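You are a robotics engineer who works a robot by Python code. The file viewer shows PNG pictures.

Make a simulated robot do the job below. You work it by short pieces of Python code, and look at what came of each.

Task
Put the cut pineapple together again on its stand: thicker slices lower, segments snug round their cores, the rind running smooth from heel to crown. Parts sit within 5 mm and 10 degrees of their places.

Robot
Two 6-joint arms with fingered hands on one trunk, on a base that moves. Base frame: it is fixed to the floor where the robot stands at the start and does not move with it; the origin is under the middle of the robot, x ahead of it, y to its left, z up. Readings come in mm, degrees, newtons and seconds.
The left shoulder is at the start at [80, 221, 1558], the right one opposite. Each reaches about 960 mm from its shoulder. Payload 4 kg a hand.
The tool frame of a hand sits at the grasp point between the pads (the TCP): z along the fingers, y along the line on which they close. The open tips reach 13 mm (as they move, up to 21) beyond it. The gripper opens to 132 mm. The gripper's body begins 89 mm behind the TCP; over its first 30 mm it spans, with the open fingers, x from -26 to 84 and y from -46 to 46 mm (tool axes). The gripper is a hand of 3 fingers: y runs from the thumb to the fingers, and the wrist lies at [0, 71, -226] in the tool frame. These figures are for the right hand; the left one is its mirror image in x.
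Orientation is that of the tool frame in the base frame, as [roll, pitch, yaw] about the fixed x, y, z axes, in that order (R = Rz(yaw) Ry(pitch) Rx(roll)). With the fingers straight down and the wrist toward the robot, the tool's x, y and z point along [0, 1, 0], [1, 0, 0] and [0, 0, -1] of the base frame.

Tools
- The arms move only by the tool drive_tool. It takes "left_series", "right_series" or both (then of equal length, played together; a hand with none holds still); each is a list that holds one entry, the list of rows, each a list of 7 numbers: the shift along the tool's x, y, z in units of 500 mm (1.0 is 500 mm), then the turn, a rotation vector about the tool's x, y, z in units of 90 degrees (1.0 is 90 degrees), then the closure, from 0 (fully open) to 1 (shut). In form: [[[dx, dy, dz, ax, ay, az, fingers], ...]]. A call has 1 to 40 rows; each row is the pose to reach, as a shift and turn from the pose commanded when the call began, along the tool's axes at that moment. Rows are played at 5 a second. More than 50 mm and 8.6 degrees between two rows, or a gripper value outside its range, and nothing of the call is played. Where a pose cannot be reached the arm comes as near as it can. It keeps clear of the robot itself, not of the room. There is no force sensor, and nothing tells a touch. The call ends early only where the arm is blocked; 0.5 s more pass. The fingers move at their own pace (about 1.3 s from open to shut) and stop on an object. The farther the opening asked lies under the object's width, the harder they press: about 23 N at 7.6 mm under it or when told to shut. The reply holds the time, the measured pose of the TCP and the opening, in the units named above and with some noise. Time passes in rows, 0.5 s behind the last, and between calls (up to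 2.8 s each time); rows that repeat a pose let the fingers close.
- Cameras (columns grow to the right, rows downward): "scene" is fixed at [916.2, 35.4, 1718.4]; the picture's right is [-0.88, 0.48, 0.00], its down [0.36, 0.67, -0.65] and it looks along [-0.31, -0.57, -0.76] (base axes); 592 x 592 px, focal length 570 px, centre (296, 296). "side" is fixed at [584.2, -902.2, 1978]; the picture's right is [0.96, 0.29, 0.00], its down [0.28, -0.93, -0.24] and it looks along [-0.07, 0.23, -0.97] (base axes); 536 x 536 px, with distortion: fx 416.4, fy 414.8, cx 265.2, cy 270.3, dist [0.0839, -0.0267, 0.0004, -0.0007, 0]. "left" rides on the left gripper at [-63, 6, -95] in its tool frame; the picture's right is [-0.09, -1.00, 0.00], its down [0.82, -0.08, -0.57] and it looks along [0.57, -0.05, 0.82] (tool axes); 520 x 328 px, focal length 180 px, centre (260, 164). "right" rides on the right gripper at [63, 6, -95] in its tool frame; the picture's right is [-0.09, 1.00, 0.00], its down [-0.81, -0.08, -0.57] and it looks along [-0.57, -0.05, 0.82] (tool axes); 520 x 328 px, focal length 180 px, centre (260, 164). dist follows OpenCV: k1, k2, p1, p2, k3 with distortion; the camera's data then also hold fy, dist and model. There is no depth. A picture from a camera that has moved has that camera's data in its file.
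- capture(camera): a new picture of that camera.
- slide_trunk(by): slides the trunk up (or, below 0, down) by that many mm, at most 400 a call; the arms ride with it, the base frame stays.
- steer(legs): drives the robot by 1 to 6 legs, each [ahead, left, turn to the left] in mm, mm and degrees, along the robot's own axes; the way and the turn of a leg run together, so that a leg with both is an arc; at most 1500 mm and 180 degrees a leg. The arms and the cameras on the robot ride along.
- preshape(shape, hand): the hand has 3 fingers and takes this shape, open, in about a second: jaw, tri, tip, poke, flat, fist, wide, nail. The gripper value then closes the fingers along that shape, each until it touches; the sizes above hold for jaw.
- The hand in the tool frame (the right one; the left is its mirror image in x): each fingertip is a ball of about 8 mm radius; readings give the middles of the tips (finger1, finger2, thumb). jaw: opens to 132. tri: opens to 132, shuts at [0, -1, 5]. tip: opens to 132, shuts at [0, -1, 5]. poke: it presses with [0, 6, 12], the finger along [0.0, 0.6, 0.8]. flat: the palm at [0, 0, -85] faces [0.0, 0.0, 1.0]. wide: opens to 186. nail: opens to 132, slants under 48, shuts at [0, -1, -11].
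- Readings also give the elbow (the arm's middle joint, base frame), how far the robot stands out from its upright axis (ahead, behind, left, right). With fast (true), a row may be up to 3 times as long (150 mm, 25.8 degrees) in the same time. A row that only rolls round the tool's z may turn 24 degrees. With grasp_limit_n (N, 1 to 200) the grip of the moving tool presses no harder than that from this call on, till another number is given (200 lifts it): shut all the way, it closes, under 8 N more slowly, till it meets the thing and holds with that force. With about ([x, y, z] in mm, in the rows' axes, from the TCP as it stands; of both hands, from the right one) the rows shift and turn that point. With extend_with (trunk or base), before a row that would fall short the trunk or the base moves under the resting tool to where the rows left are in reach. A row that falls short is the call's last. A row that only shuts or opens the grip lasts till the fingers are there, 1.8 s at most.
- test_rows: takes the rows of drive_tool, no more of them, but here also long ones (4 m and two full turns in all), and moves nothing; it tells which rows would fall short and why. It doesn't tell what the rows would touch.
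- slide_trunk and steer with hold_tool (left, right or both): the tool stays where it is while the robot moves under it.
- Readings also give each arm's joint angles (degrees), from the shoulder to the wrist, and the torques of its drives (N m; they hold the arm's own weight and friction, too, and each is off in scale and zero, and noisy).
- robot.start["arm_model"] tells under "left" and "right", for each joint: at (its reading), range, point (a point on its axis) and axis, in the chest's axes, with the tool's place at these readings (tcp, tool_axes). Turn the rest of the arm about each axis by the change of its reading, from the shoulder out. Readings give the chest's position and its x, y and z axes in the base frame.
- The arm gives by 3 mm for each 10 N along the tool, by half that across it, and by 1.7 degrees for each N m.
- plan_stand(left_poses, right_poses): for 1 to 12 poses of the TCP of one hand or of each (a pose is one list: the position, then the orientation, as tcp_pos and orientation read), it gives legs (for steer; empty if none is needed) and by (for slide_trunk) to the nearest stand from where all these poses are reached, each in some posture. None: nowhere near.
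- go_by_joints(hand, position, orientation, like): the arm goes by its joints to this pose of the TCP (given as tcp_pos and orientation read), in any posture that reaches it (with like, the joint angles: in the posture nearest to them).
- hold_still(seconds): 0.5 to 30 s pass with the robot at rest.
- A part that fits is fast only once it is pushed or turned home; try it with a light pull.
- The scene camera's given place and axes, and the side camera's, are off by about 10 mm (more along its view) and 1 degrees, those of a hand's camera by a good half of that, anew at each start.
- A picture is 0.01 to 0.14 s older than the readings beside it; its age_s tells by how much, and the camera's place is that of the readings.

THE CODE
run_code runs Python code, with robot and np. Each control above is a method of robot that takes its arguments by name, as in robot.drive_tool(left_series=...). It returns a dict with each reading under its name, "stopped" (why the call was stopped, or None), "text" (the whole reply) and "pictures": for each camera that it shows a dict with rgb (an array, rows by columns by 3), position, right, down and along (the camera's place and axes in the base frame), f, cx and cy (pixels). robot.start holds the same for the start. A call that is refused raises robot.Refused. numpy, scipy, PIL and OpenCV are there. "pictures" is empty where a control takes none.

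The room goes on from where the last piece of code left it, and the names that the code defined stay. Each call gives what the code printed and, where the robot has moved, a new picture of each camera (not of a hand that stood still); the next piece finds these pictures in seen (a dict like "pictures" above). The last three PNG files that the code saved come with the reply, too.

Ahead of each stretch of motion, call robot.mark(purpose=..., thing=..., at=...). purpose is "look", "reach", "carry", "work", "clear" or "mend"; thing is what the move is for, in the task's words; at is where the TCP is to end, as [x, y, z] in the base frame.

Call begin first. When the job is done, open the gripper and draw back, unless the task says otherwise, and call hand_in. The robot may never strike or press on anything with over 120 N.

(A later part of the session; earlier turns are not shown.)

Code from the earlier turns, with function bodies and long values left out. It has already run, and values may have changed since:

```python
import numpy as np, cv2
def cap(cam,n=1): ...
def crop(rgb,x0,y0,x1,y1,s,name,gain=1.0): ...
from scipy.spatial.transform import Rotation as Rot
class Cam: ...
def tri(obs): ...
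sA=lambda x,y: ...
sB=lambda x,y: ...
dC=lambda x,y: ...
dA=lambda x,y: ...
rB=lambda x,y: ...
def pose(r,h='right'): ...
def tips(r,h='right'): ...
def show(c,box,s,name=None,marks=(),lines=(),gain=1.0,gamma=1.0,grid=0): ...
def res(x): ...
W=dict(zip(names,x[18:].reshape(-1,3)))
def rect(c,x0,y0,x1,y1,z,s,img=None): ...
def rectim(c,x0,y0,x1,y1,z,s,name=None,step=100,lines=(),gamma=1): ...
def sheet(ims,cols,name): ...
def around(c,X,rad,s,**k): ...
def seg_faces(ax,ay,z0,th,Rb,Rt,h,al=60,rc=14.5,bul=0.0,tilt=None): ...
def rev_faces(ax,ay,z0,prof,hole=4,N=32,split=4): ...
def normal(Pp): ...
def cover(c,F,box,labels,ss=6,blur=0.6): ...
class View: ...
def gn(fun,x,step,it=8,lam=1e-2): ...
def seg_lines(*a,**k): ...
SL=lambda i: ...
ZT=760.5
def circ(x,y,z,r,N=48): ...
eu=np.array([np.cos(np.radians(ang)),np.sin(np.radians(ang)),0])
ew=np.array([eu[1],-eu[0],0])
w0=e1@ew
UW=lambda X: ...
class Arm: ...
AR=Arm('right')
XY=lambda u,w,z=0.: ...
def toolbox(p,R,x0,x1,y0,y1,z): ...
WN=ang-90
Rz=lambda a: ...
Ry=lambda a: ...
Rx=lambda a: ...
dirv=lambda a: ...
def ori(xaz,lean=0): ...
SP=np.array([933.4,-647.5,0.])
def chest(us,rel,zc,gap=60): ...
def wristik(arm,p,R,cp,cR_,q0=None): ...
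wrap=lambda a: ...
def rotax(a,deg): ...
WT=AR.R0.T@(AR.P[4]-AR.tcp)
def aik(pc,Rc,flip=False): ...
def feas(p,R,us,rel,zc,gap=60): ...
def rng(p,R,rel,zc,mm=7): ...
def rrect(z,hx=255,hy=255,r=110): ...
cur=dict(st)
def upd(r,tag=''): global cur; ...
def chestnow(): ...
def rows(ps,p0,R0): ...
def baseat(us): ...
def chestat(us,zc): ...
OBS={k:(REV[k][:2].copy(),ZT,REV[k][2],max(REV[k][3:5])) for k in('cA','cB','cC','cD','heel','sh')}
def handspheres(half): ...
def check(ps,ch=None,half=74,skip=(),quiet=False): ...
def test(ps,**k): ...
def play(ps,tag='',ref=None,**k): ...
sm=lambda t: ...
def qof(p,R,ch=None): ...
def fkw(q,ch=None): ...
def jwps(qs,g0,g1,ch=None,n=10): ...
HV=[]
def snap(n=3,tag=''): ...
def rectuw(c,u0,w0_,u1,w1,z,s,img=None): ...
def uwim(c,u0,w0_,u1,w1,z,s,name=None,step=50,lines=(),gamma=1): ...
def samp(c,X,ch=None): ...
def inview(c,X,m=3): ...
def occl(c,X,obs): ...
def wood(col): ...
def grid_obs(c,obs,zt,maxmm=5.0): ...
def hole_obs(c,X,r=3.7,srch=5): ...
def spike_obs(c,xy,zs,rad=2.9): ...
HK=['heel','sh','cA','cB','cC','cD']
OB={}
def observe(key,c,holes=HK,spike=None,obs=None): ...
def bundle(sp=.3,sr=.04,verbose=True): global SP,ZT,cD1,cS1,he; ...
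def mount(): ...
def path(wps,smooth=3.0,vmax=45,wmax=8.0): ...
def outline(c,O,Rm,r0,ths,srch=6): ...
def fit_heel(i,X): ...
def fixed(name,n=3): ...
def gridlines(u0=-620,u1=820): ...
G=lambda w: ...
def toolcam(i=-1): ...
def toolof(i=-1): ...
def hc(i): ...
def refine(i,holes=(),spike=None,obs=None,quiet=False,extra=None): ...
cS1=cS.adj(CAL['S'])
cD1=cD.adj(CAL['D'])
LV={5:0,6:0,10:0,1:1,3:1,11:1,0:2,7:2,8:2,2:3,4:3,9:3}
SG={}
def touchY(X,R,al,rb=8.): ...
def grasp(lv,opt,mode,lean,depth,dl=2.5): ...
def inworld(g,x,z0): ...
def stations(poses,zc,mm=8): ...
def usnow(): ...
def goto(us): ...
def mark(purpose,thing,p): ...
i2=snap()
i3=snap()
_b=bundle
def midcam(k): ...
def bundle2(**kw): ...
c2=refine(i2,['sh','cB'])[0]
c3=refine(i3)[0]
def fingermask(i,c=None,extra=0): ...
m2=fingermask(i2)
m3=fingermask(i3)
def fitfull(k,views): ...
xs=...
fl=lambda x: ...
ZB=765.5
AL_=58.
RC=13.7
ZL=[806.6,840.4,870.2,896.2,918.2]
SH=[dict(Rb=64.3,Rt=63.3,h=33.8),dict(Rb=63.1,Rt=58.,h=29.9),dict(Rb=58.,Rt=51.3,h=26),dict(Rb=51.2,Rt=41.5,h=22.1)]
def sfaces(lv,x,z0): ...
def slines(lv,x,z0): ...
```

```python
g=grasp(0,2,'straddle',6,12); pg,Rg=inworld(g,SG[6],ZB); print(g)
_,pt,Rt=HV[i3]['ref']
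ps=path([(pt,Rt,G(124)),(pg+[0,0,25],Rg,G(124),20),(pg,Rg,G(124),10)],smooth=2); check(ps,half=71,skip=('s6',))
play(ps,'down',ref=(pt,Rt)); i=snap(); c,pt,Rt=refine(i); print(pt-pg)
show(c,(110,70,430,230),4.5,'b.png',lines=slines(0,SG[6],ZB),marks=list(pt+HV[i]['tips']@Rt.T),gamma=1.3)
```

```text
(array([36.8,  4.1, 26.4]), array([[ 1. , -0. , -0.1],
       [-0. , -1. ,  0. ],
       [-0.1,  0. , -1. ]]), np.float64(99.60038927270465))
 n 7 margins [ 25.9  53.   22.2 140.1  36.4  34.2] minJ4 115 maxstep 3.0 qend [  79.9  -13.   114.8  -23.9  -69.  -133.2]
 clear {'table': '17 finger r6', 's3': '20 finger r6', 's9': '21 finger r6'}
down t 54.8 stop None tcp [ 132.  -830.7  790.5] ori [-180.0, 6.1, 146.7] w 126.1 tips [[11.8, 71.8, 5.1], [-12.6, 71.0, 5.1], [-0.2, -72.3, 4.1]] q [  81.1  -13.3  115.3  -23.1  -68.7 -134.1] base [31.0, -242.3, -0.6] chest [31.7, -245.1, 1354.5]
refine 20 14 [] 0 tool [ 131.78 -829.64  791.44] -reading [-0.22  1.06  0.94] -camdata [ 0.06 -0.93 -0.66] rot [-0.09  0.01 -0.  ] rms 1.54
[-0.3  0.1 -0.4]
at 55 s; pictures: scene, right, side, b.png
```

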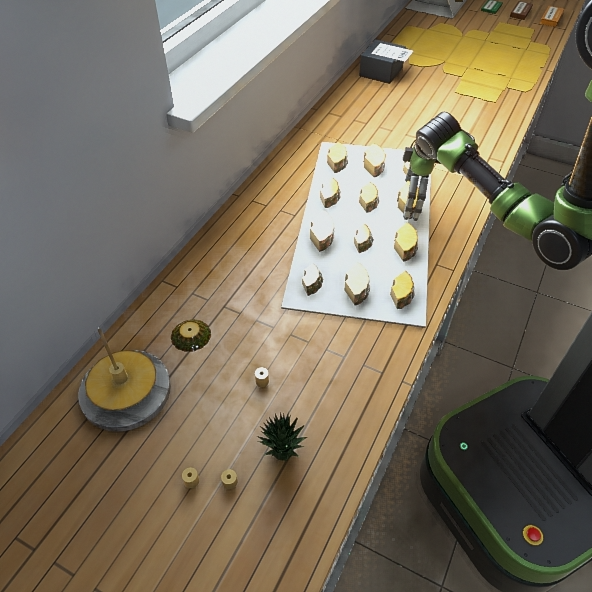

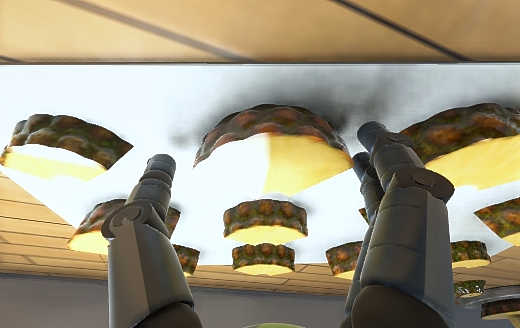

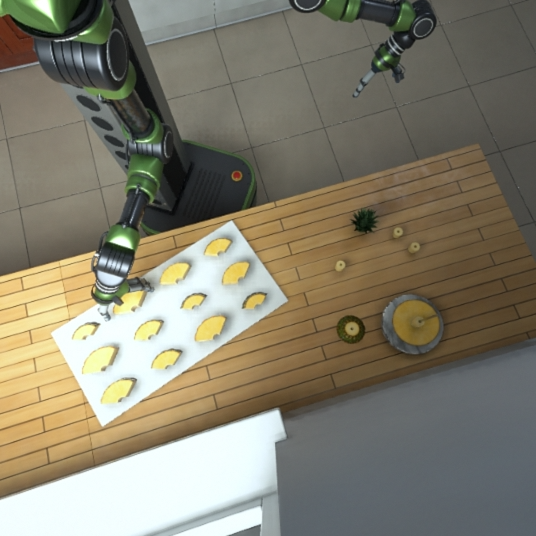

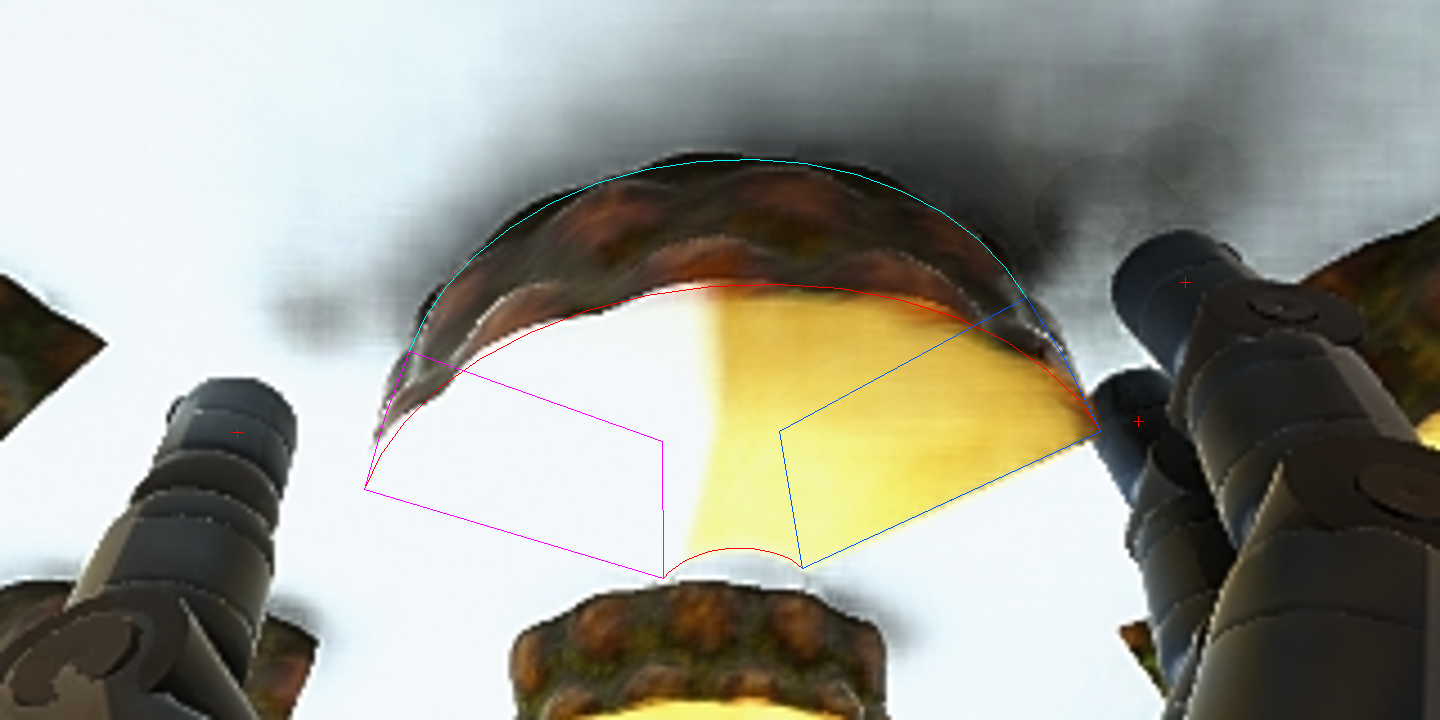

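```python
ig=i; play([(pt,Rt,1),(pt,Rt,1)],'grip',ref=(pt,Rt),grasp_limit_n=7.5); i=snap(); c=c.copy(); c.img=HV[i]['cam'].img
show(c,(110,70,430,230),4.5,'b.png',lines=slines(0,SG[6],ZB),marks=list(pt+HV[i]['tips']@Rt.T),gamma=1.3)
```

```text
grip t 56.8 stop None tcp [ 132.  -830.9  790.9] ori [-179.9, 6.1, 146.7] w 94.4 tips [[11.9, 52.6, 6.1], [-12.3, 50.7, 5.6], [0.2, -55.2, 4.8]] q [  81.1  -13.2  115.4  -23.1  -68.7 -134.1] base [31.0, -242.3, -0.6] chest [31.7, -245.0, 1354.5]
at 57 s; pictures: scene, right, side, b.png
```

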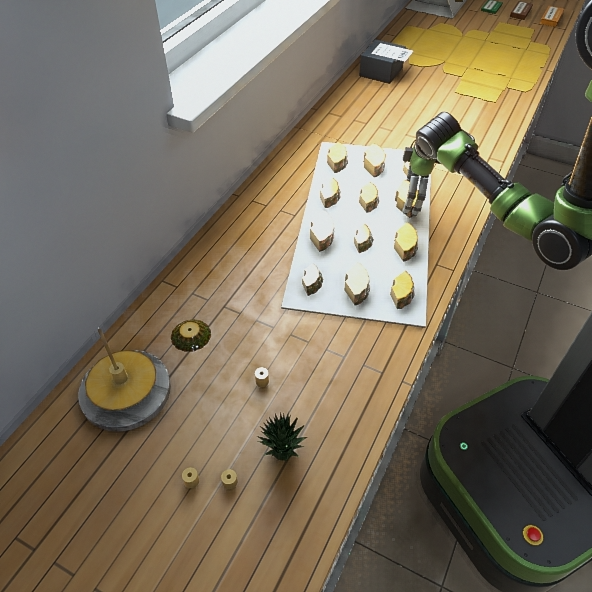

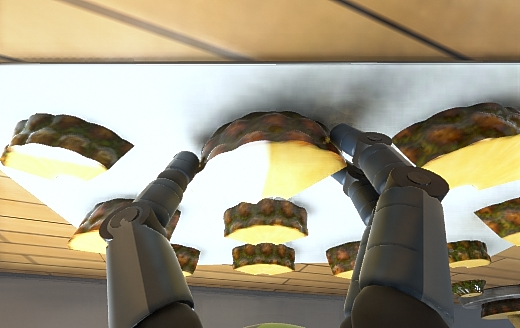

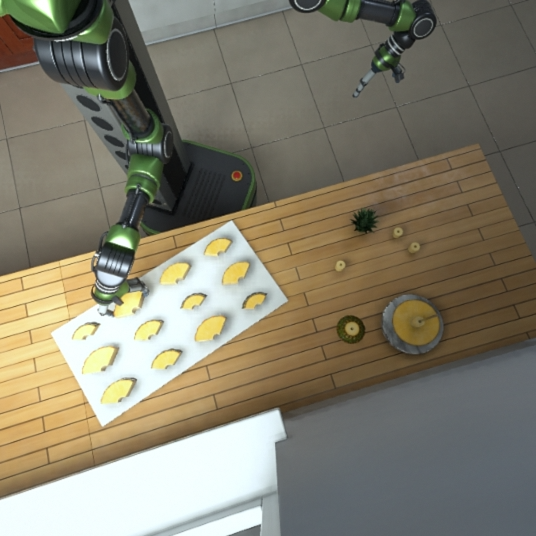

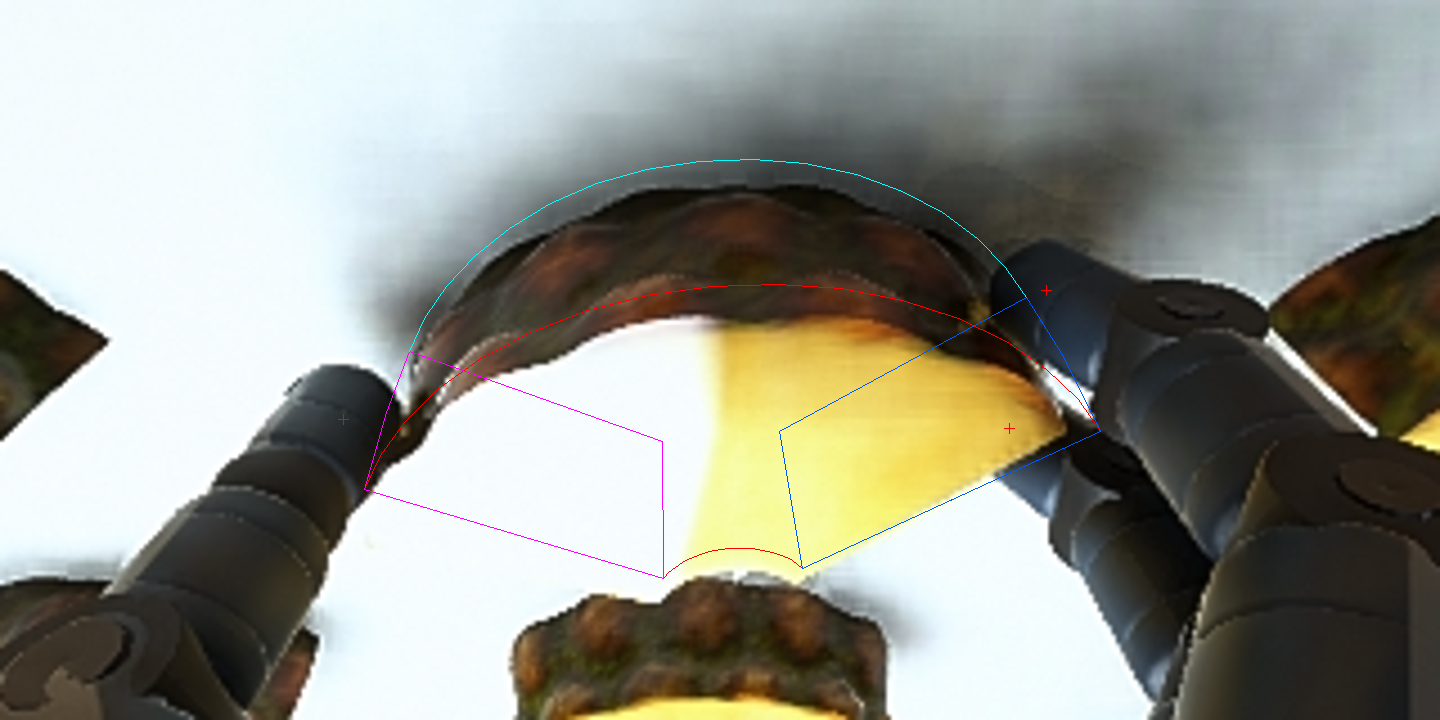

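```python
p=cap('right',2); cN=c.copy(); cN.img=p['avg']; print(np.abs(cN.img-c.img).mean(),p['sd'])
zt=ZB+33.8
for nm,uv in(('thumb corner',(110+370/4.5,70+545/4.5)),('finger corner',(110+1066/4.5,70+432/4.5)),('notch',(110+803/4.5,70+584/4.5))):
    X=c.onz(np.array(uv),zt); print(nm,Rz(-SG[6][2])@(X-np.r_[SG[6][:2],ZB]))
print([Rz(-SG[6][2])@(X-np.r_[SG[6][:2],ZB]) for X in pt+HV[i]['tips']@Rt.T])
cDn=fixed('side',4); cSn=fixed('scene',4); Xm=np.r_[SG[6][:2],ZB+20]+dirv(SG[6][2])*30
sheet([around(cDn,Xm,26,12,lines=slines(0,SG[6],ZB)),around(cSn,Xm,28,11,lines=slines(0,SG[6],ZB))],2,'a.png')
show(cN,(110,70,430,230),4.5,'b.png',gamma=1.6,grid=20)
```

```text
3.003148 0.9480457
thumb corner [21.1 57.2 33.8]
finger corner [ 34.  -48.7  33.8]
notch [  2.9 -11.8  33.8]
[array([ 48. , -48.4,  18.6]), array([ 24. , -46.4,  21.7]), array([37. , 59.4, 21.2])]
at 57 s; pictures: a.png, b.png
```

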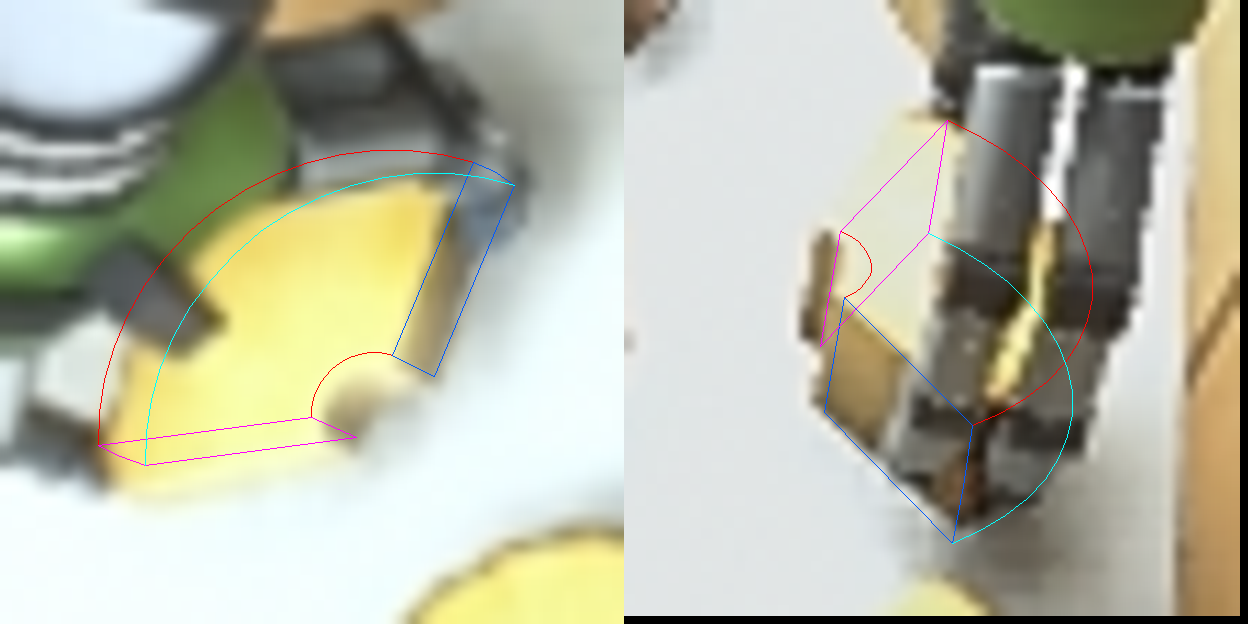

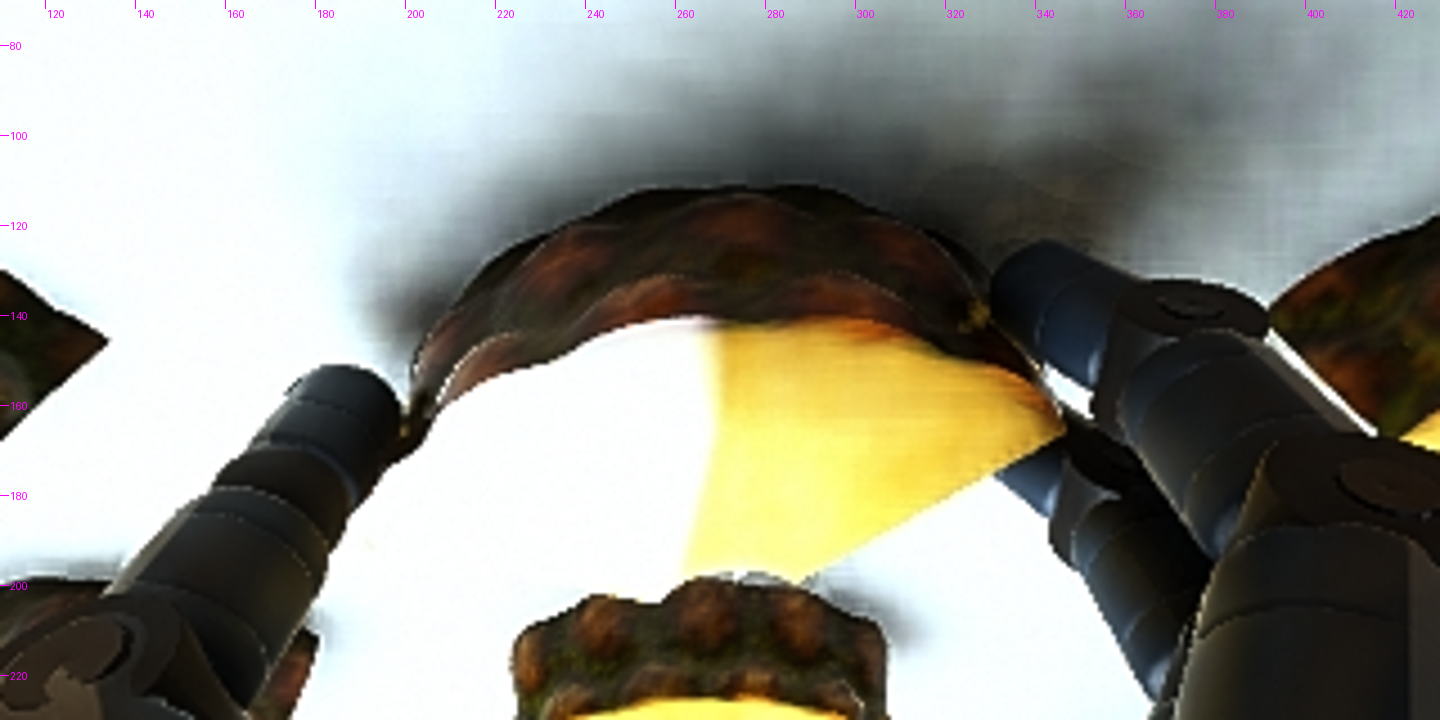

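```python
mark('carry','segment of the lowest slice',inworld(g,np.r_[SP[:2],WN+300],ZL[0])[0])
play(path([(pt,Rt,1),(pt+[0,0,12],Rt,1,5)],smooth=1.5),'lift',ref=(pt,Rt)); i=snap(); c,pt,Rt=refine(i)
show(c,(110,70,430,230),4.5,'b.png',gamma=1.6,grid=20)
```

```text
lift t 58.2 stop None tcp [ 132.3 -829.5  802.2] ori [-179.8, 6.0, 146.6] w 41.4 tips [[12.3, 25.2, 3.4], [-12.4, 25.7, 4.4], [0.2, -27.6, 2.1]] q [  81.   -12.9  117.   -22.9  -70.5 -134.8] base [31.0, -242.3, -0.6] chest [31.8, -245.1, 1354.5]
refine 22 16 [] 0 tool [ 132.6  -829.89  803.43] -reading [ 0.3  -0.39  1.23] -camdata [-0.37  0.23 -0.69] rot [-0.12  0.01  0.06] rms 1.27
at 58 s; pictures: scene, right, side, b.png
```

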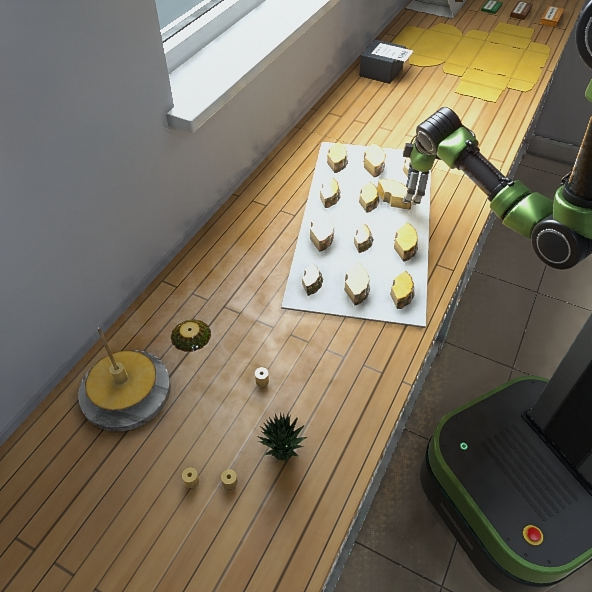

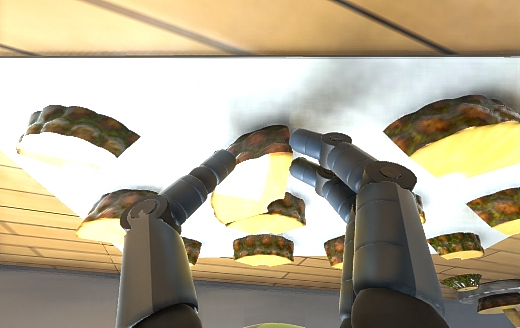

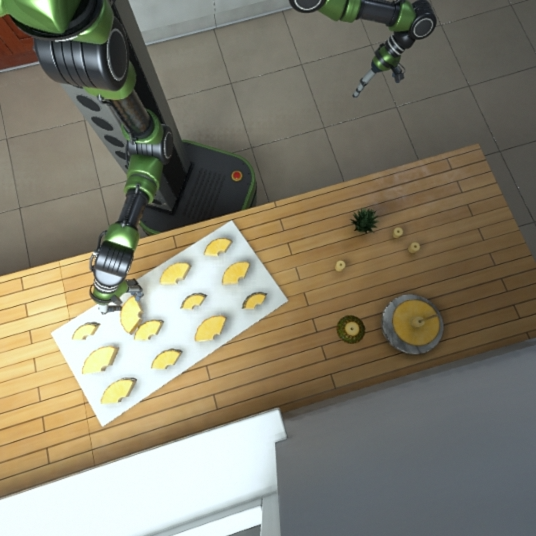

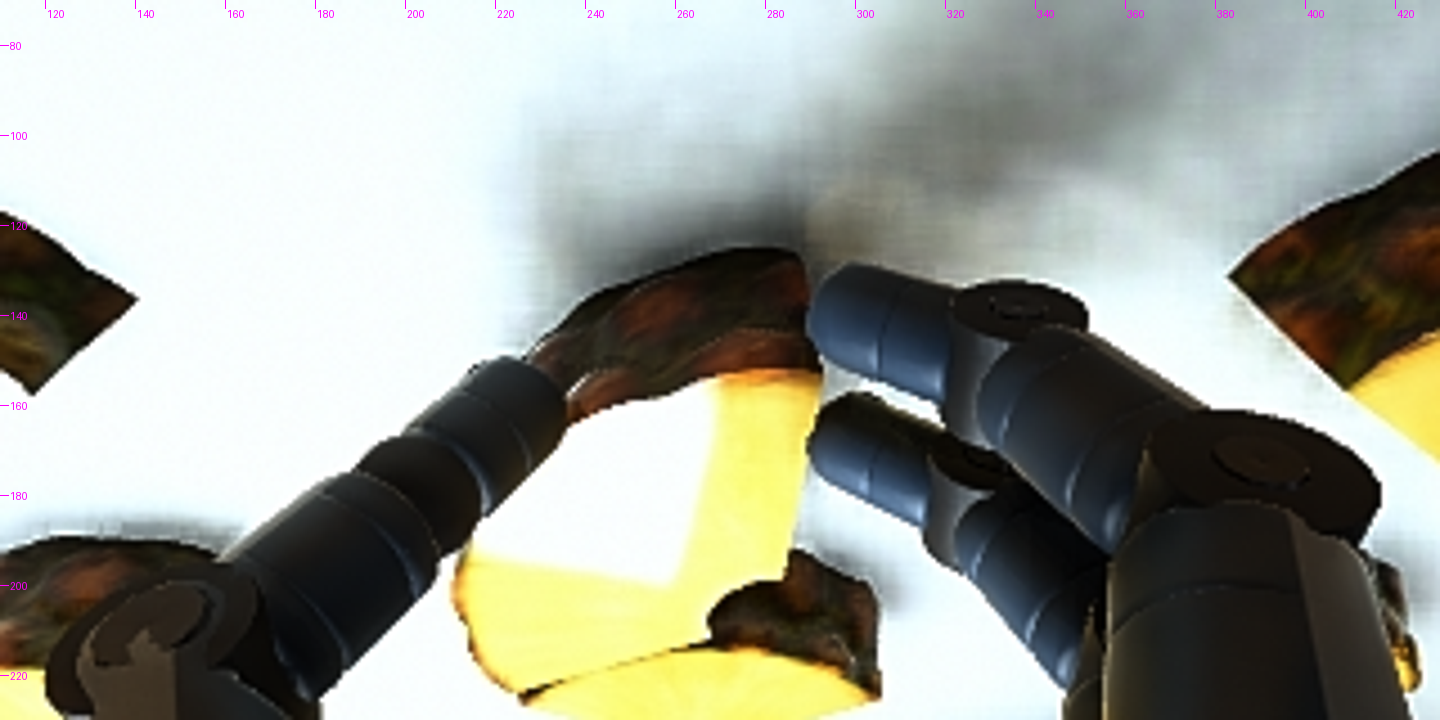

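```python
cDn=fixed('side',4); cSn=fixed('scene',4); p=cap('right',3); cN=c.copy(); cN.img=p['avg']
A=cN.onz(np.array([110+822/4.5,70+368/4.5]),zt); B=cN.onz(np.array([110+785/4.5,70+560/4.5]),zt); d=(A-B)/np.linalg.norm(A-B); print(A,B)
x6=np.r_[(A-d*63.3)[:2],np.degrees(np.arctan2(d[1],d[0]))+58]; print(x6)
Xm=np.r_[x6[:2],ZB+20]+dirv(x6[2])*15; Ls=slines(0,x6,ZB)+slines(2,SG[7],ZB)
sheet([around(cDn,Xm,34,10,lines=Ls),around(cSn,Xm,34,10,lines=Ls)],2,'a.png')
show(cN,(170,100,370,260),6,'b.png',gamma=1.6,lines=Ls)
```

```text
[ 141.4 -811.6  799.3] [ 176.2 -841.2  799.3]
[ 189.7 -852.7  197.6]
at 58 s; pictures: a.png, b.png
```

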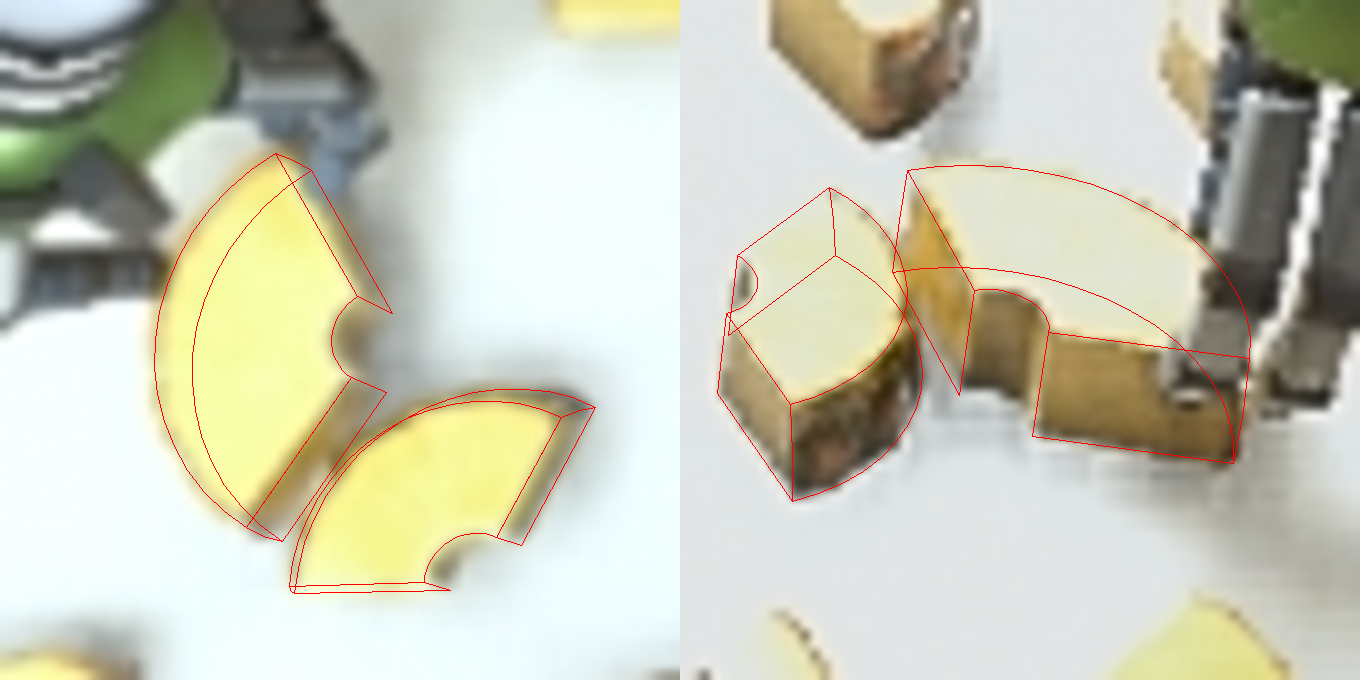

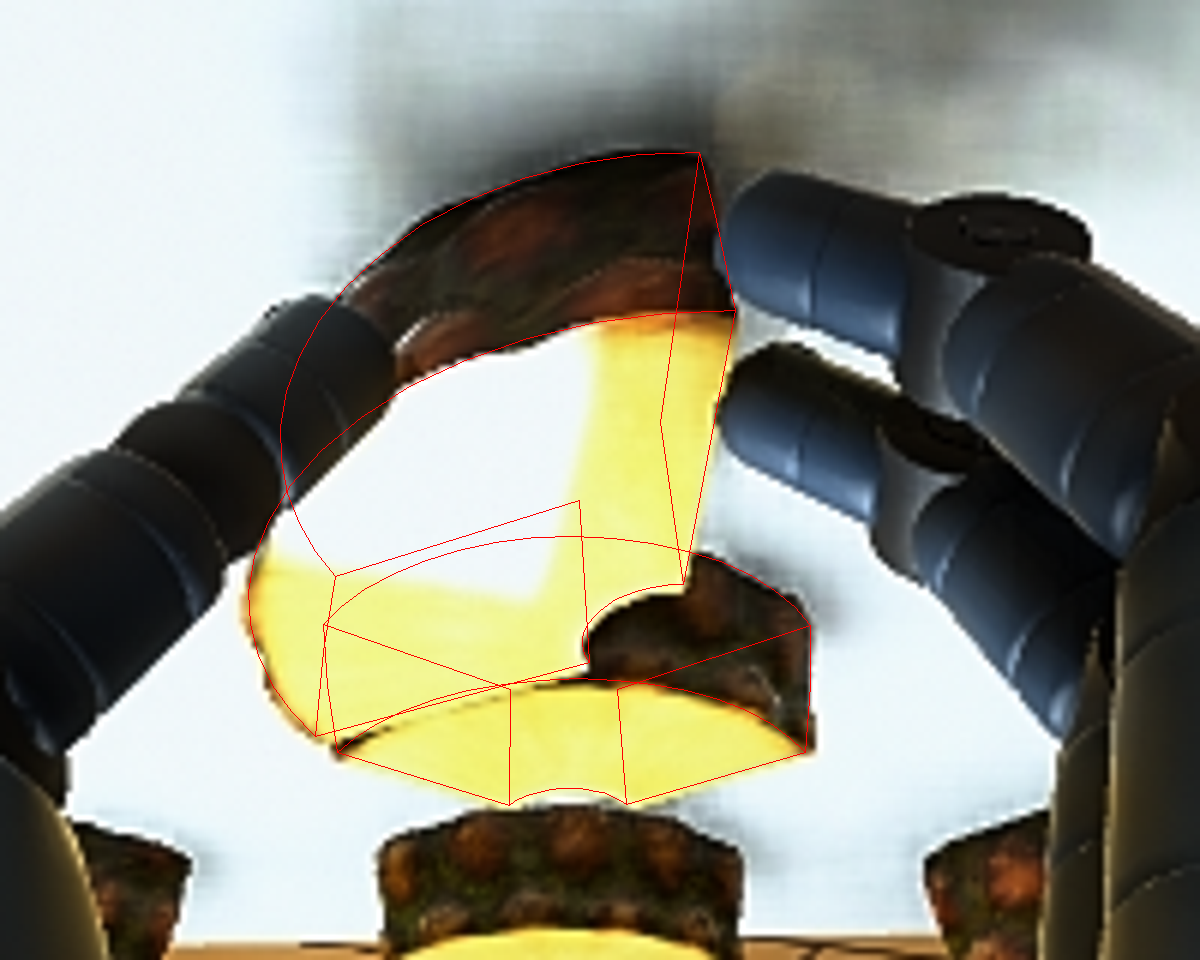

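```python
def ontoolx(i,uv,x0):
    c=hc(i); p,R=toolof(i); o=R.T@(c.pos-p); d=R.T@c.ray(np.array(uv,float)); return o+d*(x0-o[0])/d[0]
ims=[]
for k in(11,12,20,21):
    c=hc(k); p,R=toolof(k); L=[]
    for y in range(-90,-10,10): L.append(np.array([p+R@[0,y,z] for z in(-80,10)]))
    for z in range(-80,11,10): L.append(np.array([p+R@[0,y,z] for y in(-90,-20)]))
    ims.append(show(c,(90,135,260,328),4,lines=L,gamma=.55)); print(k,HV[k]['tips'][2])
sheet(ims[:1]+ims[3:],2,'a.png')
for uv in((213.7,162.5),(194,180),(141,219),(160,318)): print(ontoolx(11,uv,0))
print(ontoolx(11,(346,139),22),ontoolx(11,(400,174),24),ontoolx(11,(141,211),11))
```

```text
11 [ -0.2 -35.    3.4]
12 [ -0.2 -30.3   4.5]
20 [ -0.2 -72.3   4.1]
21 [  0.2 -55.2   4.8]
[  0. -35.   3.]
[  0.  -43.8 -14.8]
[  0.  -62.5 -42.6]
[  0.  -34.5 -82.2]
[ 22.   43.7 -18. ] [ 24.  50. -50.] [ 11.  -54.5 -47.4]
at 58 s; pictures: a.png
```

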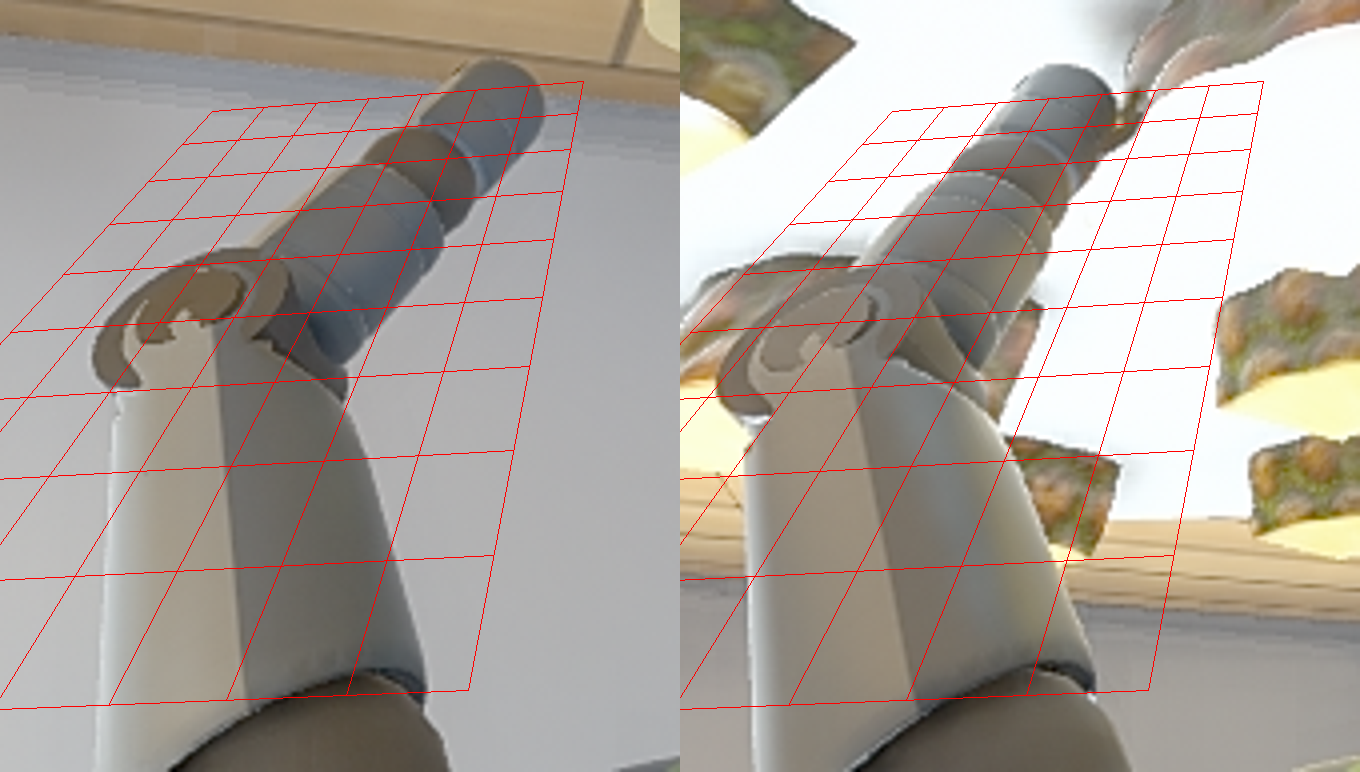

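```python
def handspheres(half):
    S=[]
    for x in(-14,0,14):
        for y in(-34,-17,0,17,34):
            for z in(-101,-114,-127): S.append((x,y,z,12))
    S+=[(74,6,-104,15),(55,6,-112,9),(38,6,-120,9)]
    for t in(0,.35,.7): S.append((0,71*t,-140-86*t,38))
    S.append((0,71,-226,47))
    for x,sg in((12,1),(-12,1),(0,-1)):
        dip=half*.72+19; pip=half*.3+43
        S+=[(x,sg*half,4.5,8.2),(x,sg*(half+dip)/2,-6,8.7),(x,sg*dip,-17,10),(x,sg*(dip+pip)/2,-32,10),(x,sg*pip,-47,12),(x,sg*(pip+28)/2,-69,11.5)]
    return np.array(S,float)
def clear(p,R,ch,half,skip=(),obs=None):
    cp,cR_=ch; q=aik(cR_.T@(p-cp),cR_.T@R)
    if q is None: return None,None
    _,_,J,A=AR.fk(q,True); J=J@cR_.T+cp; a6=cR_@A[4]; HS=handspheres(half)
    C=np.r_[p+HS[:,:3]@R.T,[J[4]+a6*s_*24+e*22 for s_ in(-1,1) for e in(ew,-np.array([0,0,1.]))],[J[2]],[J[3]+(J[4]-J[3])*t for t in(0,.3,.6)]]; r=np.r_[HS[:,3],[28]*4,75,60,50,50]
    d={'table':C[:,2]-r-ZT,'wall':617-(C@ew-w0)-r,'sill':np.hypot(np.hypot(np.maximum(575-(C@ew-w0),0),np.maximum(C@eu+10,0)),np.maximum(abs(C[:,2]-1068)-15,0))-r}
    for k,(xy,z0,z1,rr) in (obs or OBS).items():
        if k not in skip: d[k]=np.hypot(np.maximum(np.linalg.norm(C[:,:2]-xy,axis=1)-rr,0),np.maximum(C[:,2]-z1,0))-r
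    return q,d
nm=lambda j:'palm' if j<45 else 'cam' if j<48 else 'flange' if j<51 else 'wrist' if j==51 else 'finger' if j<64 else 'thumb' if j<70 else 'wrist' if j<74 else 'arm'
def check(ps,ch=None,half=74,skip=(),quiet=False,lim=30):
    ch=ch or chestnow(); best={}; Q=[]
    for i,(p,R,*_) in enumerate(ps):
        q,d=clear(p,R,ch,half,skip)
        if q is None: print('row',i,'out of reach'); return None
        Q.append(q)
        for k,v in d.items():
            j=v.argmin()
            if k not in best or v[j]<best[k][0]: best[k]=(v[j],i,j)
    Q=np.array(Q); M=np.array([AR.margin(q) for q in Q])
    if not quiet: print(' n',len(ps),'margins',M.min(0).round(0),'minJ4 %.0f'%Q[:,2].min(),'step',np.abs(np.diff(Q,axis=0)).max().round(0) if len(Q)>1 else 0,'qend',Q[-1].round(0),{k:'%.0f %s r%d'%(v[0],nm(v[2]),v[1]) for k,v in best.items() if v[0]<lim})
    return Q
def fgrasp(lv,sg,s,d1,lean,dth,pitch):
    "thumb on the cut face at sg*AL_, s from the axis, dth under the top; fingers on the rind; pitch>0 raises the fingers"
    s_=SH[lv]; fd=dirv(sg*AL_); n=dirv(sg*(AL_-90)); th=fd*s-n*8+[0,0,s_['h']-dth]
    R=Rz(sg*(AL_-90+d1)+90)@Ry(0)@Rx(180); R=R@Rx(-pitch)@Ry(-sg*lean)
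    sl=np.arctan((s_['Rb']-s_['Rt'])/s_['h']); ts=[]
    for x in(12,-12):
        for t in np.arange(100,10,-.1):
            X=th+R@[x,t,0]
            if np.hypot(*X[:2])<s_['Rb']+(s_['Rt']-s_['Rb'])*X[2]/s_['h']+.3+8/np.cos(sl): break
        ts.append(t)
    t=np.mean(ts); p=th+R@[0,t/2,-4.5]
    return p,R,t-16,[th+R@[x,tt,0] for x,tt in zip((12,-12),ts)]+[th]
for sg in(1,-1):
    gg=fgrasp(0,sg,25,10,12,13,4); print(gg[0],gg[2],gg[3],'wrist',gg[0]+gg[1]@WT,'cam',gg[0]+gg[1]@[74,6,-104])
def scan(gg,x,z0,zcs=(1250,1300,1354,1410),mm=6,extra=None,skip=(),half=None):
    p,R=inworld(gg,x,z0); o=[]
    for zc in zcs:
        ok=[]
        for u in range(-700,801,25):
            m=99
            for dp in([0,0,0],extra if extra is not None else [0,0,45]):
                q=qof(p+dp,R,chestat(u,zc))
                if q is None: m=-99; break
                k=AR.margin(q); k[2]=q[2]-20; m=min(m,k.min())
            if m>=mm: ok.append((u,m,q[5]))
        for h in(-1,1):
            w_=[a for a in ok if np.sign(a[2])==h]
            if w_:
                b=max(w_,key=lambda a:a[1]); _,d=clear(p,R,chestat(b[0],zc),half or gg[2]/2+14)
                o.append('%d %s %d..%d(%d@%d) wall %.0f spike %.0f'%(zc,'RL'[h>0],w_[0][0],w_[-1][0],b[1],b[0],d['wall'].min(),d['spike'].min()))
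    return ' | '.join(o)
for b in(60,75,180,285,300):
    for sg in(1,-1): print(b,sg,scan(fgrasp(0,sg,25,10,12,13,4),np.r_[SP[:2],WN+b],ZL[0],zcs=(1300,1354,1410)))
```

```text
[38.6 13.4 27.6] 53.45000000000174 [array([70.9, 12.1, 22.8]), array([ 70.5, -13.1,  28.5]), array([ 6.5, 25.4, 20.8])] wrist [107.3  36.2 252.7] cam [ 73.8 100.6 114.2]
[ 38.6 -13.4  27.6] 53.45000000000174 [array([70.5, 13.1, 28.5]), array([ 70.9, -12.1,  22.8]), array([  6.5, -25.4,  20.8])] wrist [107.4 -36.4 252.7] cam [ 17.6  32.8 144.9]
60 1 1300 R 725..750(9@750) wall 56 spike 16 | 1354 R 650..700(9@675) wall 59 spike 16
60 -1 
75 1 1300 R 675..800(19@800) wall 83 spike 16 | 1354 R 575..775(18@725) wall 86 spike 16 | 1410 R 425..700(17@625) wall 91 spike 16
75 -1 1300 R 425..575(11@500) wall 20 spike 16
180 1 1300 R -50..475(36@25) wall 110 spike 16 | 1300 L 800..800(7@800) wall 110 spike 16 | 1354 R -25..475(41@75) wall 110 spike 16 | 1354 L 775..800(8@775) wall 110 spike 16 | 1410 R 25..475(43@175) wall 110 spike 16 | 1410 L 750..750(9@750) wall 110 spike 16
180 -1 1300 R 0..25(8@25) wall 110 spike 16 | 1300 L 350..800(32@600) wall 110 spike 16 | 1354 R 50..50(8@50) wall 110 spike 16 | 1354 L 350..800(34@600) wall 110 spike 16 | 1410 R 100..100(6@100) wall 110 spike 16 | 1410 L 350..800(34@575) wall 110 spike 16
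285 1 1300 L 250..400(12@325) wall 3 spike 16
285 -1 1300 L 0..150(18@25) wall 83 spike 16 | 1354 L 50..250(18@100) wall 83 spike 16 | 1410 L 125..400(17@200) wall 83 spike 16
300 1 
300 -1 1300 L 75..100(10@75) wall 56 spike 16 | 1354 L 150..175(9@150) wall 59 spike 16
at 58 s; pictures: none, as the robot has not moved
```

```python
SG[6]=x6.copy()
def segobs(k,x=None,z0=None,lv=None):
    "a segment as a few upright cylinders"
    x=SG[k] if x is None else x; z0=ZB if z0 is None else z0; s_=SH[LV[k] if lv is None else lv]; Rr=s_['Rb']; o={}
    for j,(a,f,r) in enumerate(((0,.6,.39),(-25,.63,.36),(25,.63,.36),(-42,.77,.22),(42,.77,.22),(-52,.9,.1),(52,.9,.1),(-38,.38,.14),(38,.38,.14))):
        o['s%s.%d'%(k,j)]=(x[:2]+dirv(x[2]+a)[:2]*f*Rr,z0,z0+s_['h'],r*Rr+.5)
    return o
def dropobs(k):
    for kk in list(OBS):
        if kk.split('.')[0]==k: del OBS[kk]
for k in range(12): dropobs('s%d'%k); OBS.update(segobs(k))
def check(ps,ch=None,half=74,skip=(),quiet=False,lim=25):
    ch=ch or chestnow(); best={}; Q=[]; ob={k:v for k,v in OBS.items() if k.split('.')[0] not in skip}
    for i,(p,R,*_) in enumerate(ps):
        q,d=clear(p,R,ch,half,obs=ob)
        if q is None: print('row',i,'out of reach'); return None
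        Q.append(q)
        for k,v in d.items():
            j=v.argmin(); k=k.split('.')[0]
            if k not in best or v[j]<best[k][0]: best[k]=(v[j],i,j)
    Q=np.array(Q); M=np.array([AR.margin(q) for q in Q])
    if not quiet: print(' n',len(ps),'margins',M.min(0).round(0),'minJ4 %.0f'%Q[:,2].min(),'step',np.abs(np.diff(Q,axis=0)).max().round(0) if len(Q)>1 else 0,'qend',Q[-1].round(0),{k:'%.0f %s r%d'%(v[0],nm(v[2]),v[1]) for k,v in best.items() if v[0]<lim})
    return Q
for pit,ln,dth in((4,12,13),(7,12,16),(7,9,16),(9,9,18)):
    gg=fgrasp(0,-1,25,10,ln,dth,pit); print(pit,ln,gg[3])
    print('  pick',scan(gg,SG[6],ZB,zcs=(1354,1410))); print('  place',scan(gg,np.r_[SP[:2],WN+300],ZL[0],zcs=(1354,1410)))
print(usnow())
```

```text
4 12 [array([70.5, 13.1, 28.5]), array([ 70.9, -12.1,  22.8]), array([  6.5, -25.4,  20.8])]
  pick 1354 L -700..-350(36@-700) wall 333 spike 746 | 1410 L -700..-275(45@-700) wall 333 spike 746
  place 1354 L 150..175(9@150) wall 59 spike 16
7 12 [array([70.4, 13.1, 29.4]), array([ 70.9, -12.1,  23.2]), array([  6.5, -25.4,  17.8])]
  pick 1354 L -700..-325(35@-700) wall 333 spike 744 | 1410 L -700..-250(43@-700) wall 333 spike 744
  place 1354 L 125..175(12@125) wall 67 spike 10 | 1410 L 225..325(9@250) wall 71 spike 10
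7 9 [array([70.5, 13.2, 28.8]), array([ 70.8, -12.2,  23.8]), array([  6.5, -25.4,  17.8])]
  pick 1354 L -700..-350(33@-700) wall 327 spike 743 | 1410 L -700..-275(41@-700) wall 327 spike 743
  place 1354 L 150..175(9@150) wall 61 spike 10 | 1410 L 300..325(6@325) wall 62 spike 10
9 9 [array([70.4, 13.2, 29.4]), array([ 70.8, -12.2,  24.1]), array([  6.5, -25.4,  15.8])]
  pick 1354 L -700..-350(32@-700) wall 327 spike 742 | 1410 L -700..-250(40@-700) wall 327 spike 742
  place 1354 L 125..175(10@150) wall 66 spike 7 | 1410 L 250..350(9@275) wall 70 spike 7
-171.8851695664919
at 58 s; pictures: none, as the robot has not moved
```

```python
gg=fgrasp(0,-1,25,10,13,15,6); pg,Rg=inworld(gg,SG[6],ZB); us=-420
print(scan(gg,np.r_[SP[:2],WN+300],ZL[0],zcs=(1354,)))
check([(pg,Rg),(pg+[0,0,60],Rg)],chestat(us,1354),half=gg[2]/2+8+9,skip=('s6',))
p0,R0_=pt,Rt; up=p0+[0,0,45]; sh=(usnow()-us)*eu; hov=pg+[0,0,65]
qa=qof(up+[0,0,15],R0_); qb=qof(hov+sh,Rg); print(qa,qb)
ps=path([(p0,R0_,G(72)),(up,R0_,G(72),20)]+jwps([qa,qb],G(72),G(72),n=16),wmax=8.2); check(ps[2:],half=44)
print(np.array([q[0] for q in ps])[::3]); test([(p0,R0_,G(72))]+ps)
```

```text
1354 L 125..175(12@125) wall 67 spike 12
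 n 2 margins [ 54.  53.  23. 129.  15.  79.] minJ4 115 step 9.0 qend [  53.  -11.  124.   35. -100.   93.] {'table': '14 thumb r0'}
[  80.   -10.7  125.2  -22.5  -80.5 -138.1] [  51.9  -10.   123.9   35.3 -101.    93.4]
 n 31 margins [ 27.  54.  22. 129.  14.  36.] minJ4 121 step 9.0 qend [  52.  -10.  124.   35. -101.   94.] {}
[[ 132.6 -829.9  807.1]
 [ 141.1 -830.5  850. ]
 [ 199.3 -837.9  868.9]
 [ 257.6 -847.2  884.7]
 [ 300.6 -856.   903.8]
 [ 328.3 -862.2  918.2]
 [ 343.3 -862.3  921.9]
 [ 350.1 -851.6  913.2]
 [ 352.9 -825.8  894.9]
 [ 354.4 -782.6  874.1]
 [ 355.3 -727.8  859.6]]
 test: right hand would fall short: row 30, 31, 32, 33, 34 (row 30: joint 5 at its end (1 is at the shoulder); short by 17.0 mm and 321.0 degrees; another posture of the arm reaches the last pose; with extend_with the robot looks for a place from which the rows are in reach)
right fingertips at the last pose, as now bent (base frame): [[343.0, -739.0, 860.0], [329.0, -721.0, 855.0], [376.0, -696.0, 853.0
at 58 s; pictures: scene, side
```

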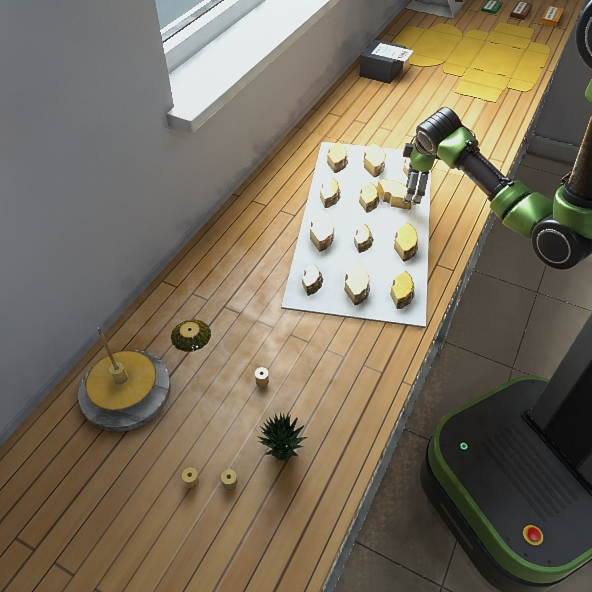

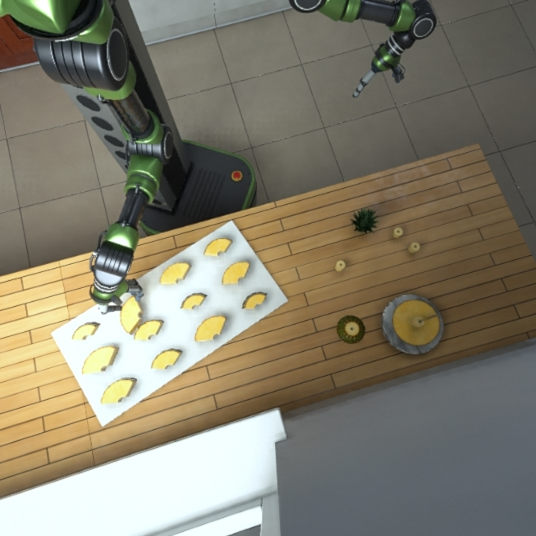

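```python
def rows(ps,p0,R0):
    out=[]; last=np.zeros(3)
    for p,R,g in ps:
        v=Rot.from_matrix(R0.T@R).as_rotvec(degrees=True); n=np.linalg.norm(v)
        if n>1e-6:
            v2=v*(n-360)/n
            if np.linalg.norm(v2-last)<np.linalg.norm(v-last): v=v2
        last=v; out.append([*map(float,R0.T@(p-p0)/500),*map(float,v/90),float(np.clip(g,0,1))])
    return out
def test(ps,ref=None):
    rw=rows(ps,*(ref or pose(cur)))[:40]; A=np.array([[0]*7]+rw); d=np.diff(A,axis=0)
    r=robot.test_rows(right_series=[rw]); t=r['text'].split('\n')[0]
    print(' test:',t[:300],'| max step %.1f mm %.1f deg'%(np.linalg.norm(d[:,:3],axis=1).max()*500,np.linalg.norm(d[:,3:6],axis=1).max()*90)); return 'short' not in t
ps=path([(p0,R0_,G(72)),(up,R0_,G(72),20)]+jwps([qa,qb],G(72),G(72),n=16),wmax=7.6)
full=[(p0,R0_,G(72))]+ps
if test(full,(p0,R0_)):
    mark('mend','segment of the lowest slice',pg)
    play(full,'swing',ref=(p0,R0_)); i=snap(); goto(us); i=snap()
    c,pt,Rt=refine(i); show(c,(100,0,440,240),4,'b.png',lines=slines(0,SG[6],ZB)+slines(2,SG[7],ZB),gamma=1.3)
```

```text
test: every row is in reach | max step 21.3 mm 10.1 deg
swing t 66.8 stop None tcp [ 355.8 -712.9  855.6] ori [173.6, -12.6, -48.8] w 72.0 tips [[12.0, 44.0, 5.0], [-12.2, 43.9, 4.8], [-0.4, -46.1, 4.0]] q [  52.4  -10.4  124.3   35.3 -101.5   93. ] base [31.0, -242.3, -0.6] chest [32.1, -245.0, 1354.5]
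steer t 69.1 stop None tcp [ 154.4 -860.4  856.5] ori [173.8, -12.6, -48.6] w 72.0 tips [[12.0, 44.0, 5.0], [-12.2, 43.9, 4.8], [-0.4, -46.1, 4.0]] q [  52.7  -10.4  124.3   35.6 -101.6   93. ] base [-172.0, -391.4, -0.7] chest [-170.0, -392.7, 1355.0]
refine 24 22 [] 0 tool [ 154.02 -861.12  856.27] -reading [-0.38 -0.72 -0.23] -camdata [ 1.21 -0.57 -0.55] rot [0.05 0.   0.  ] rms 0.24
at 69 s; pictures: scene, right, left, side, b.png
```

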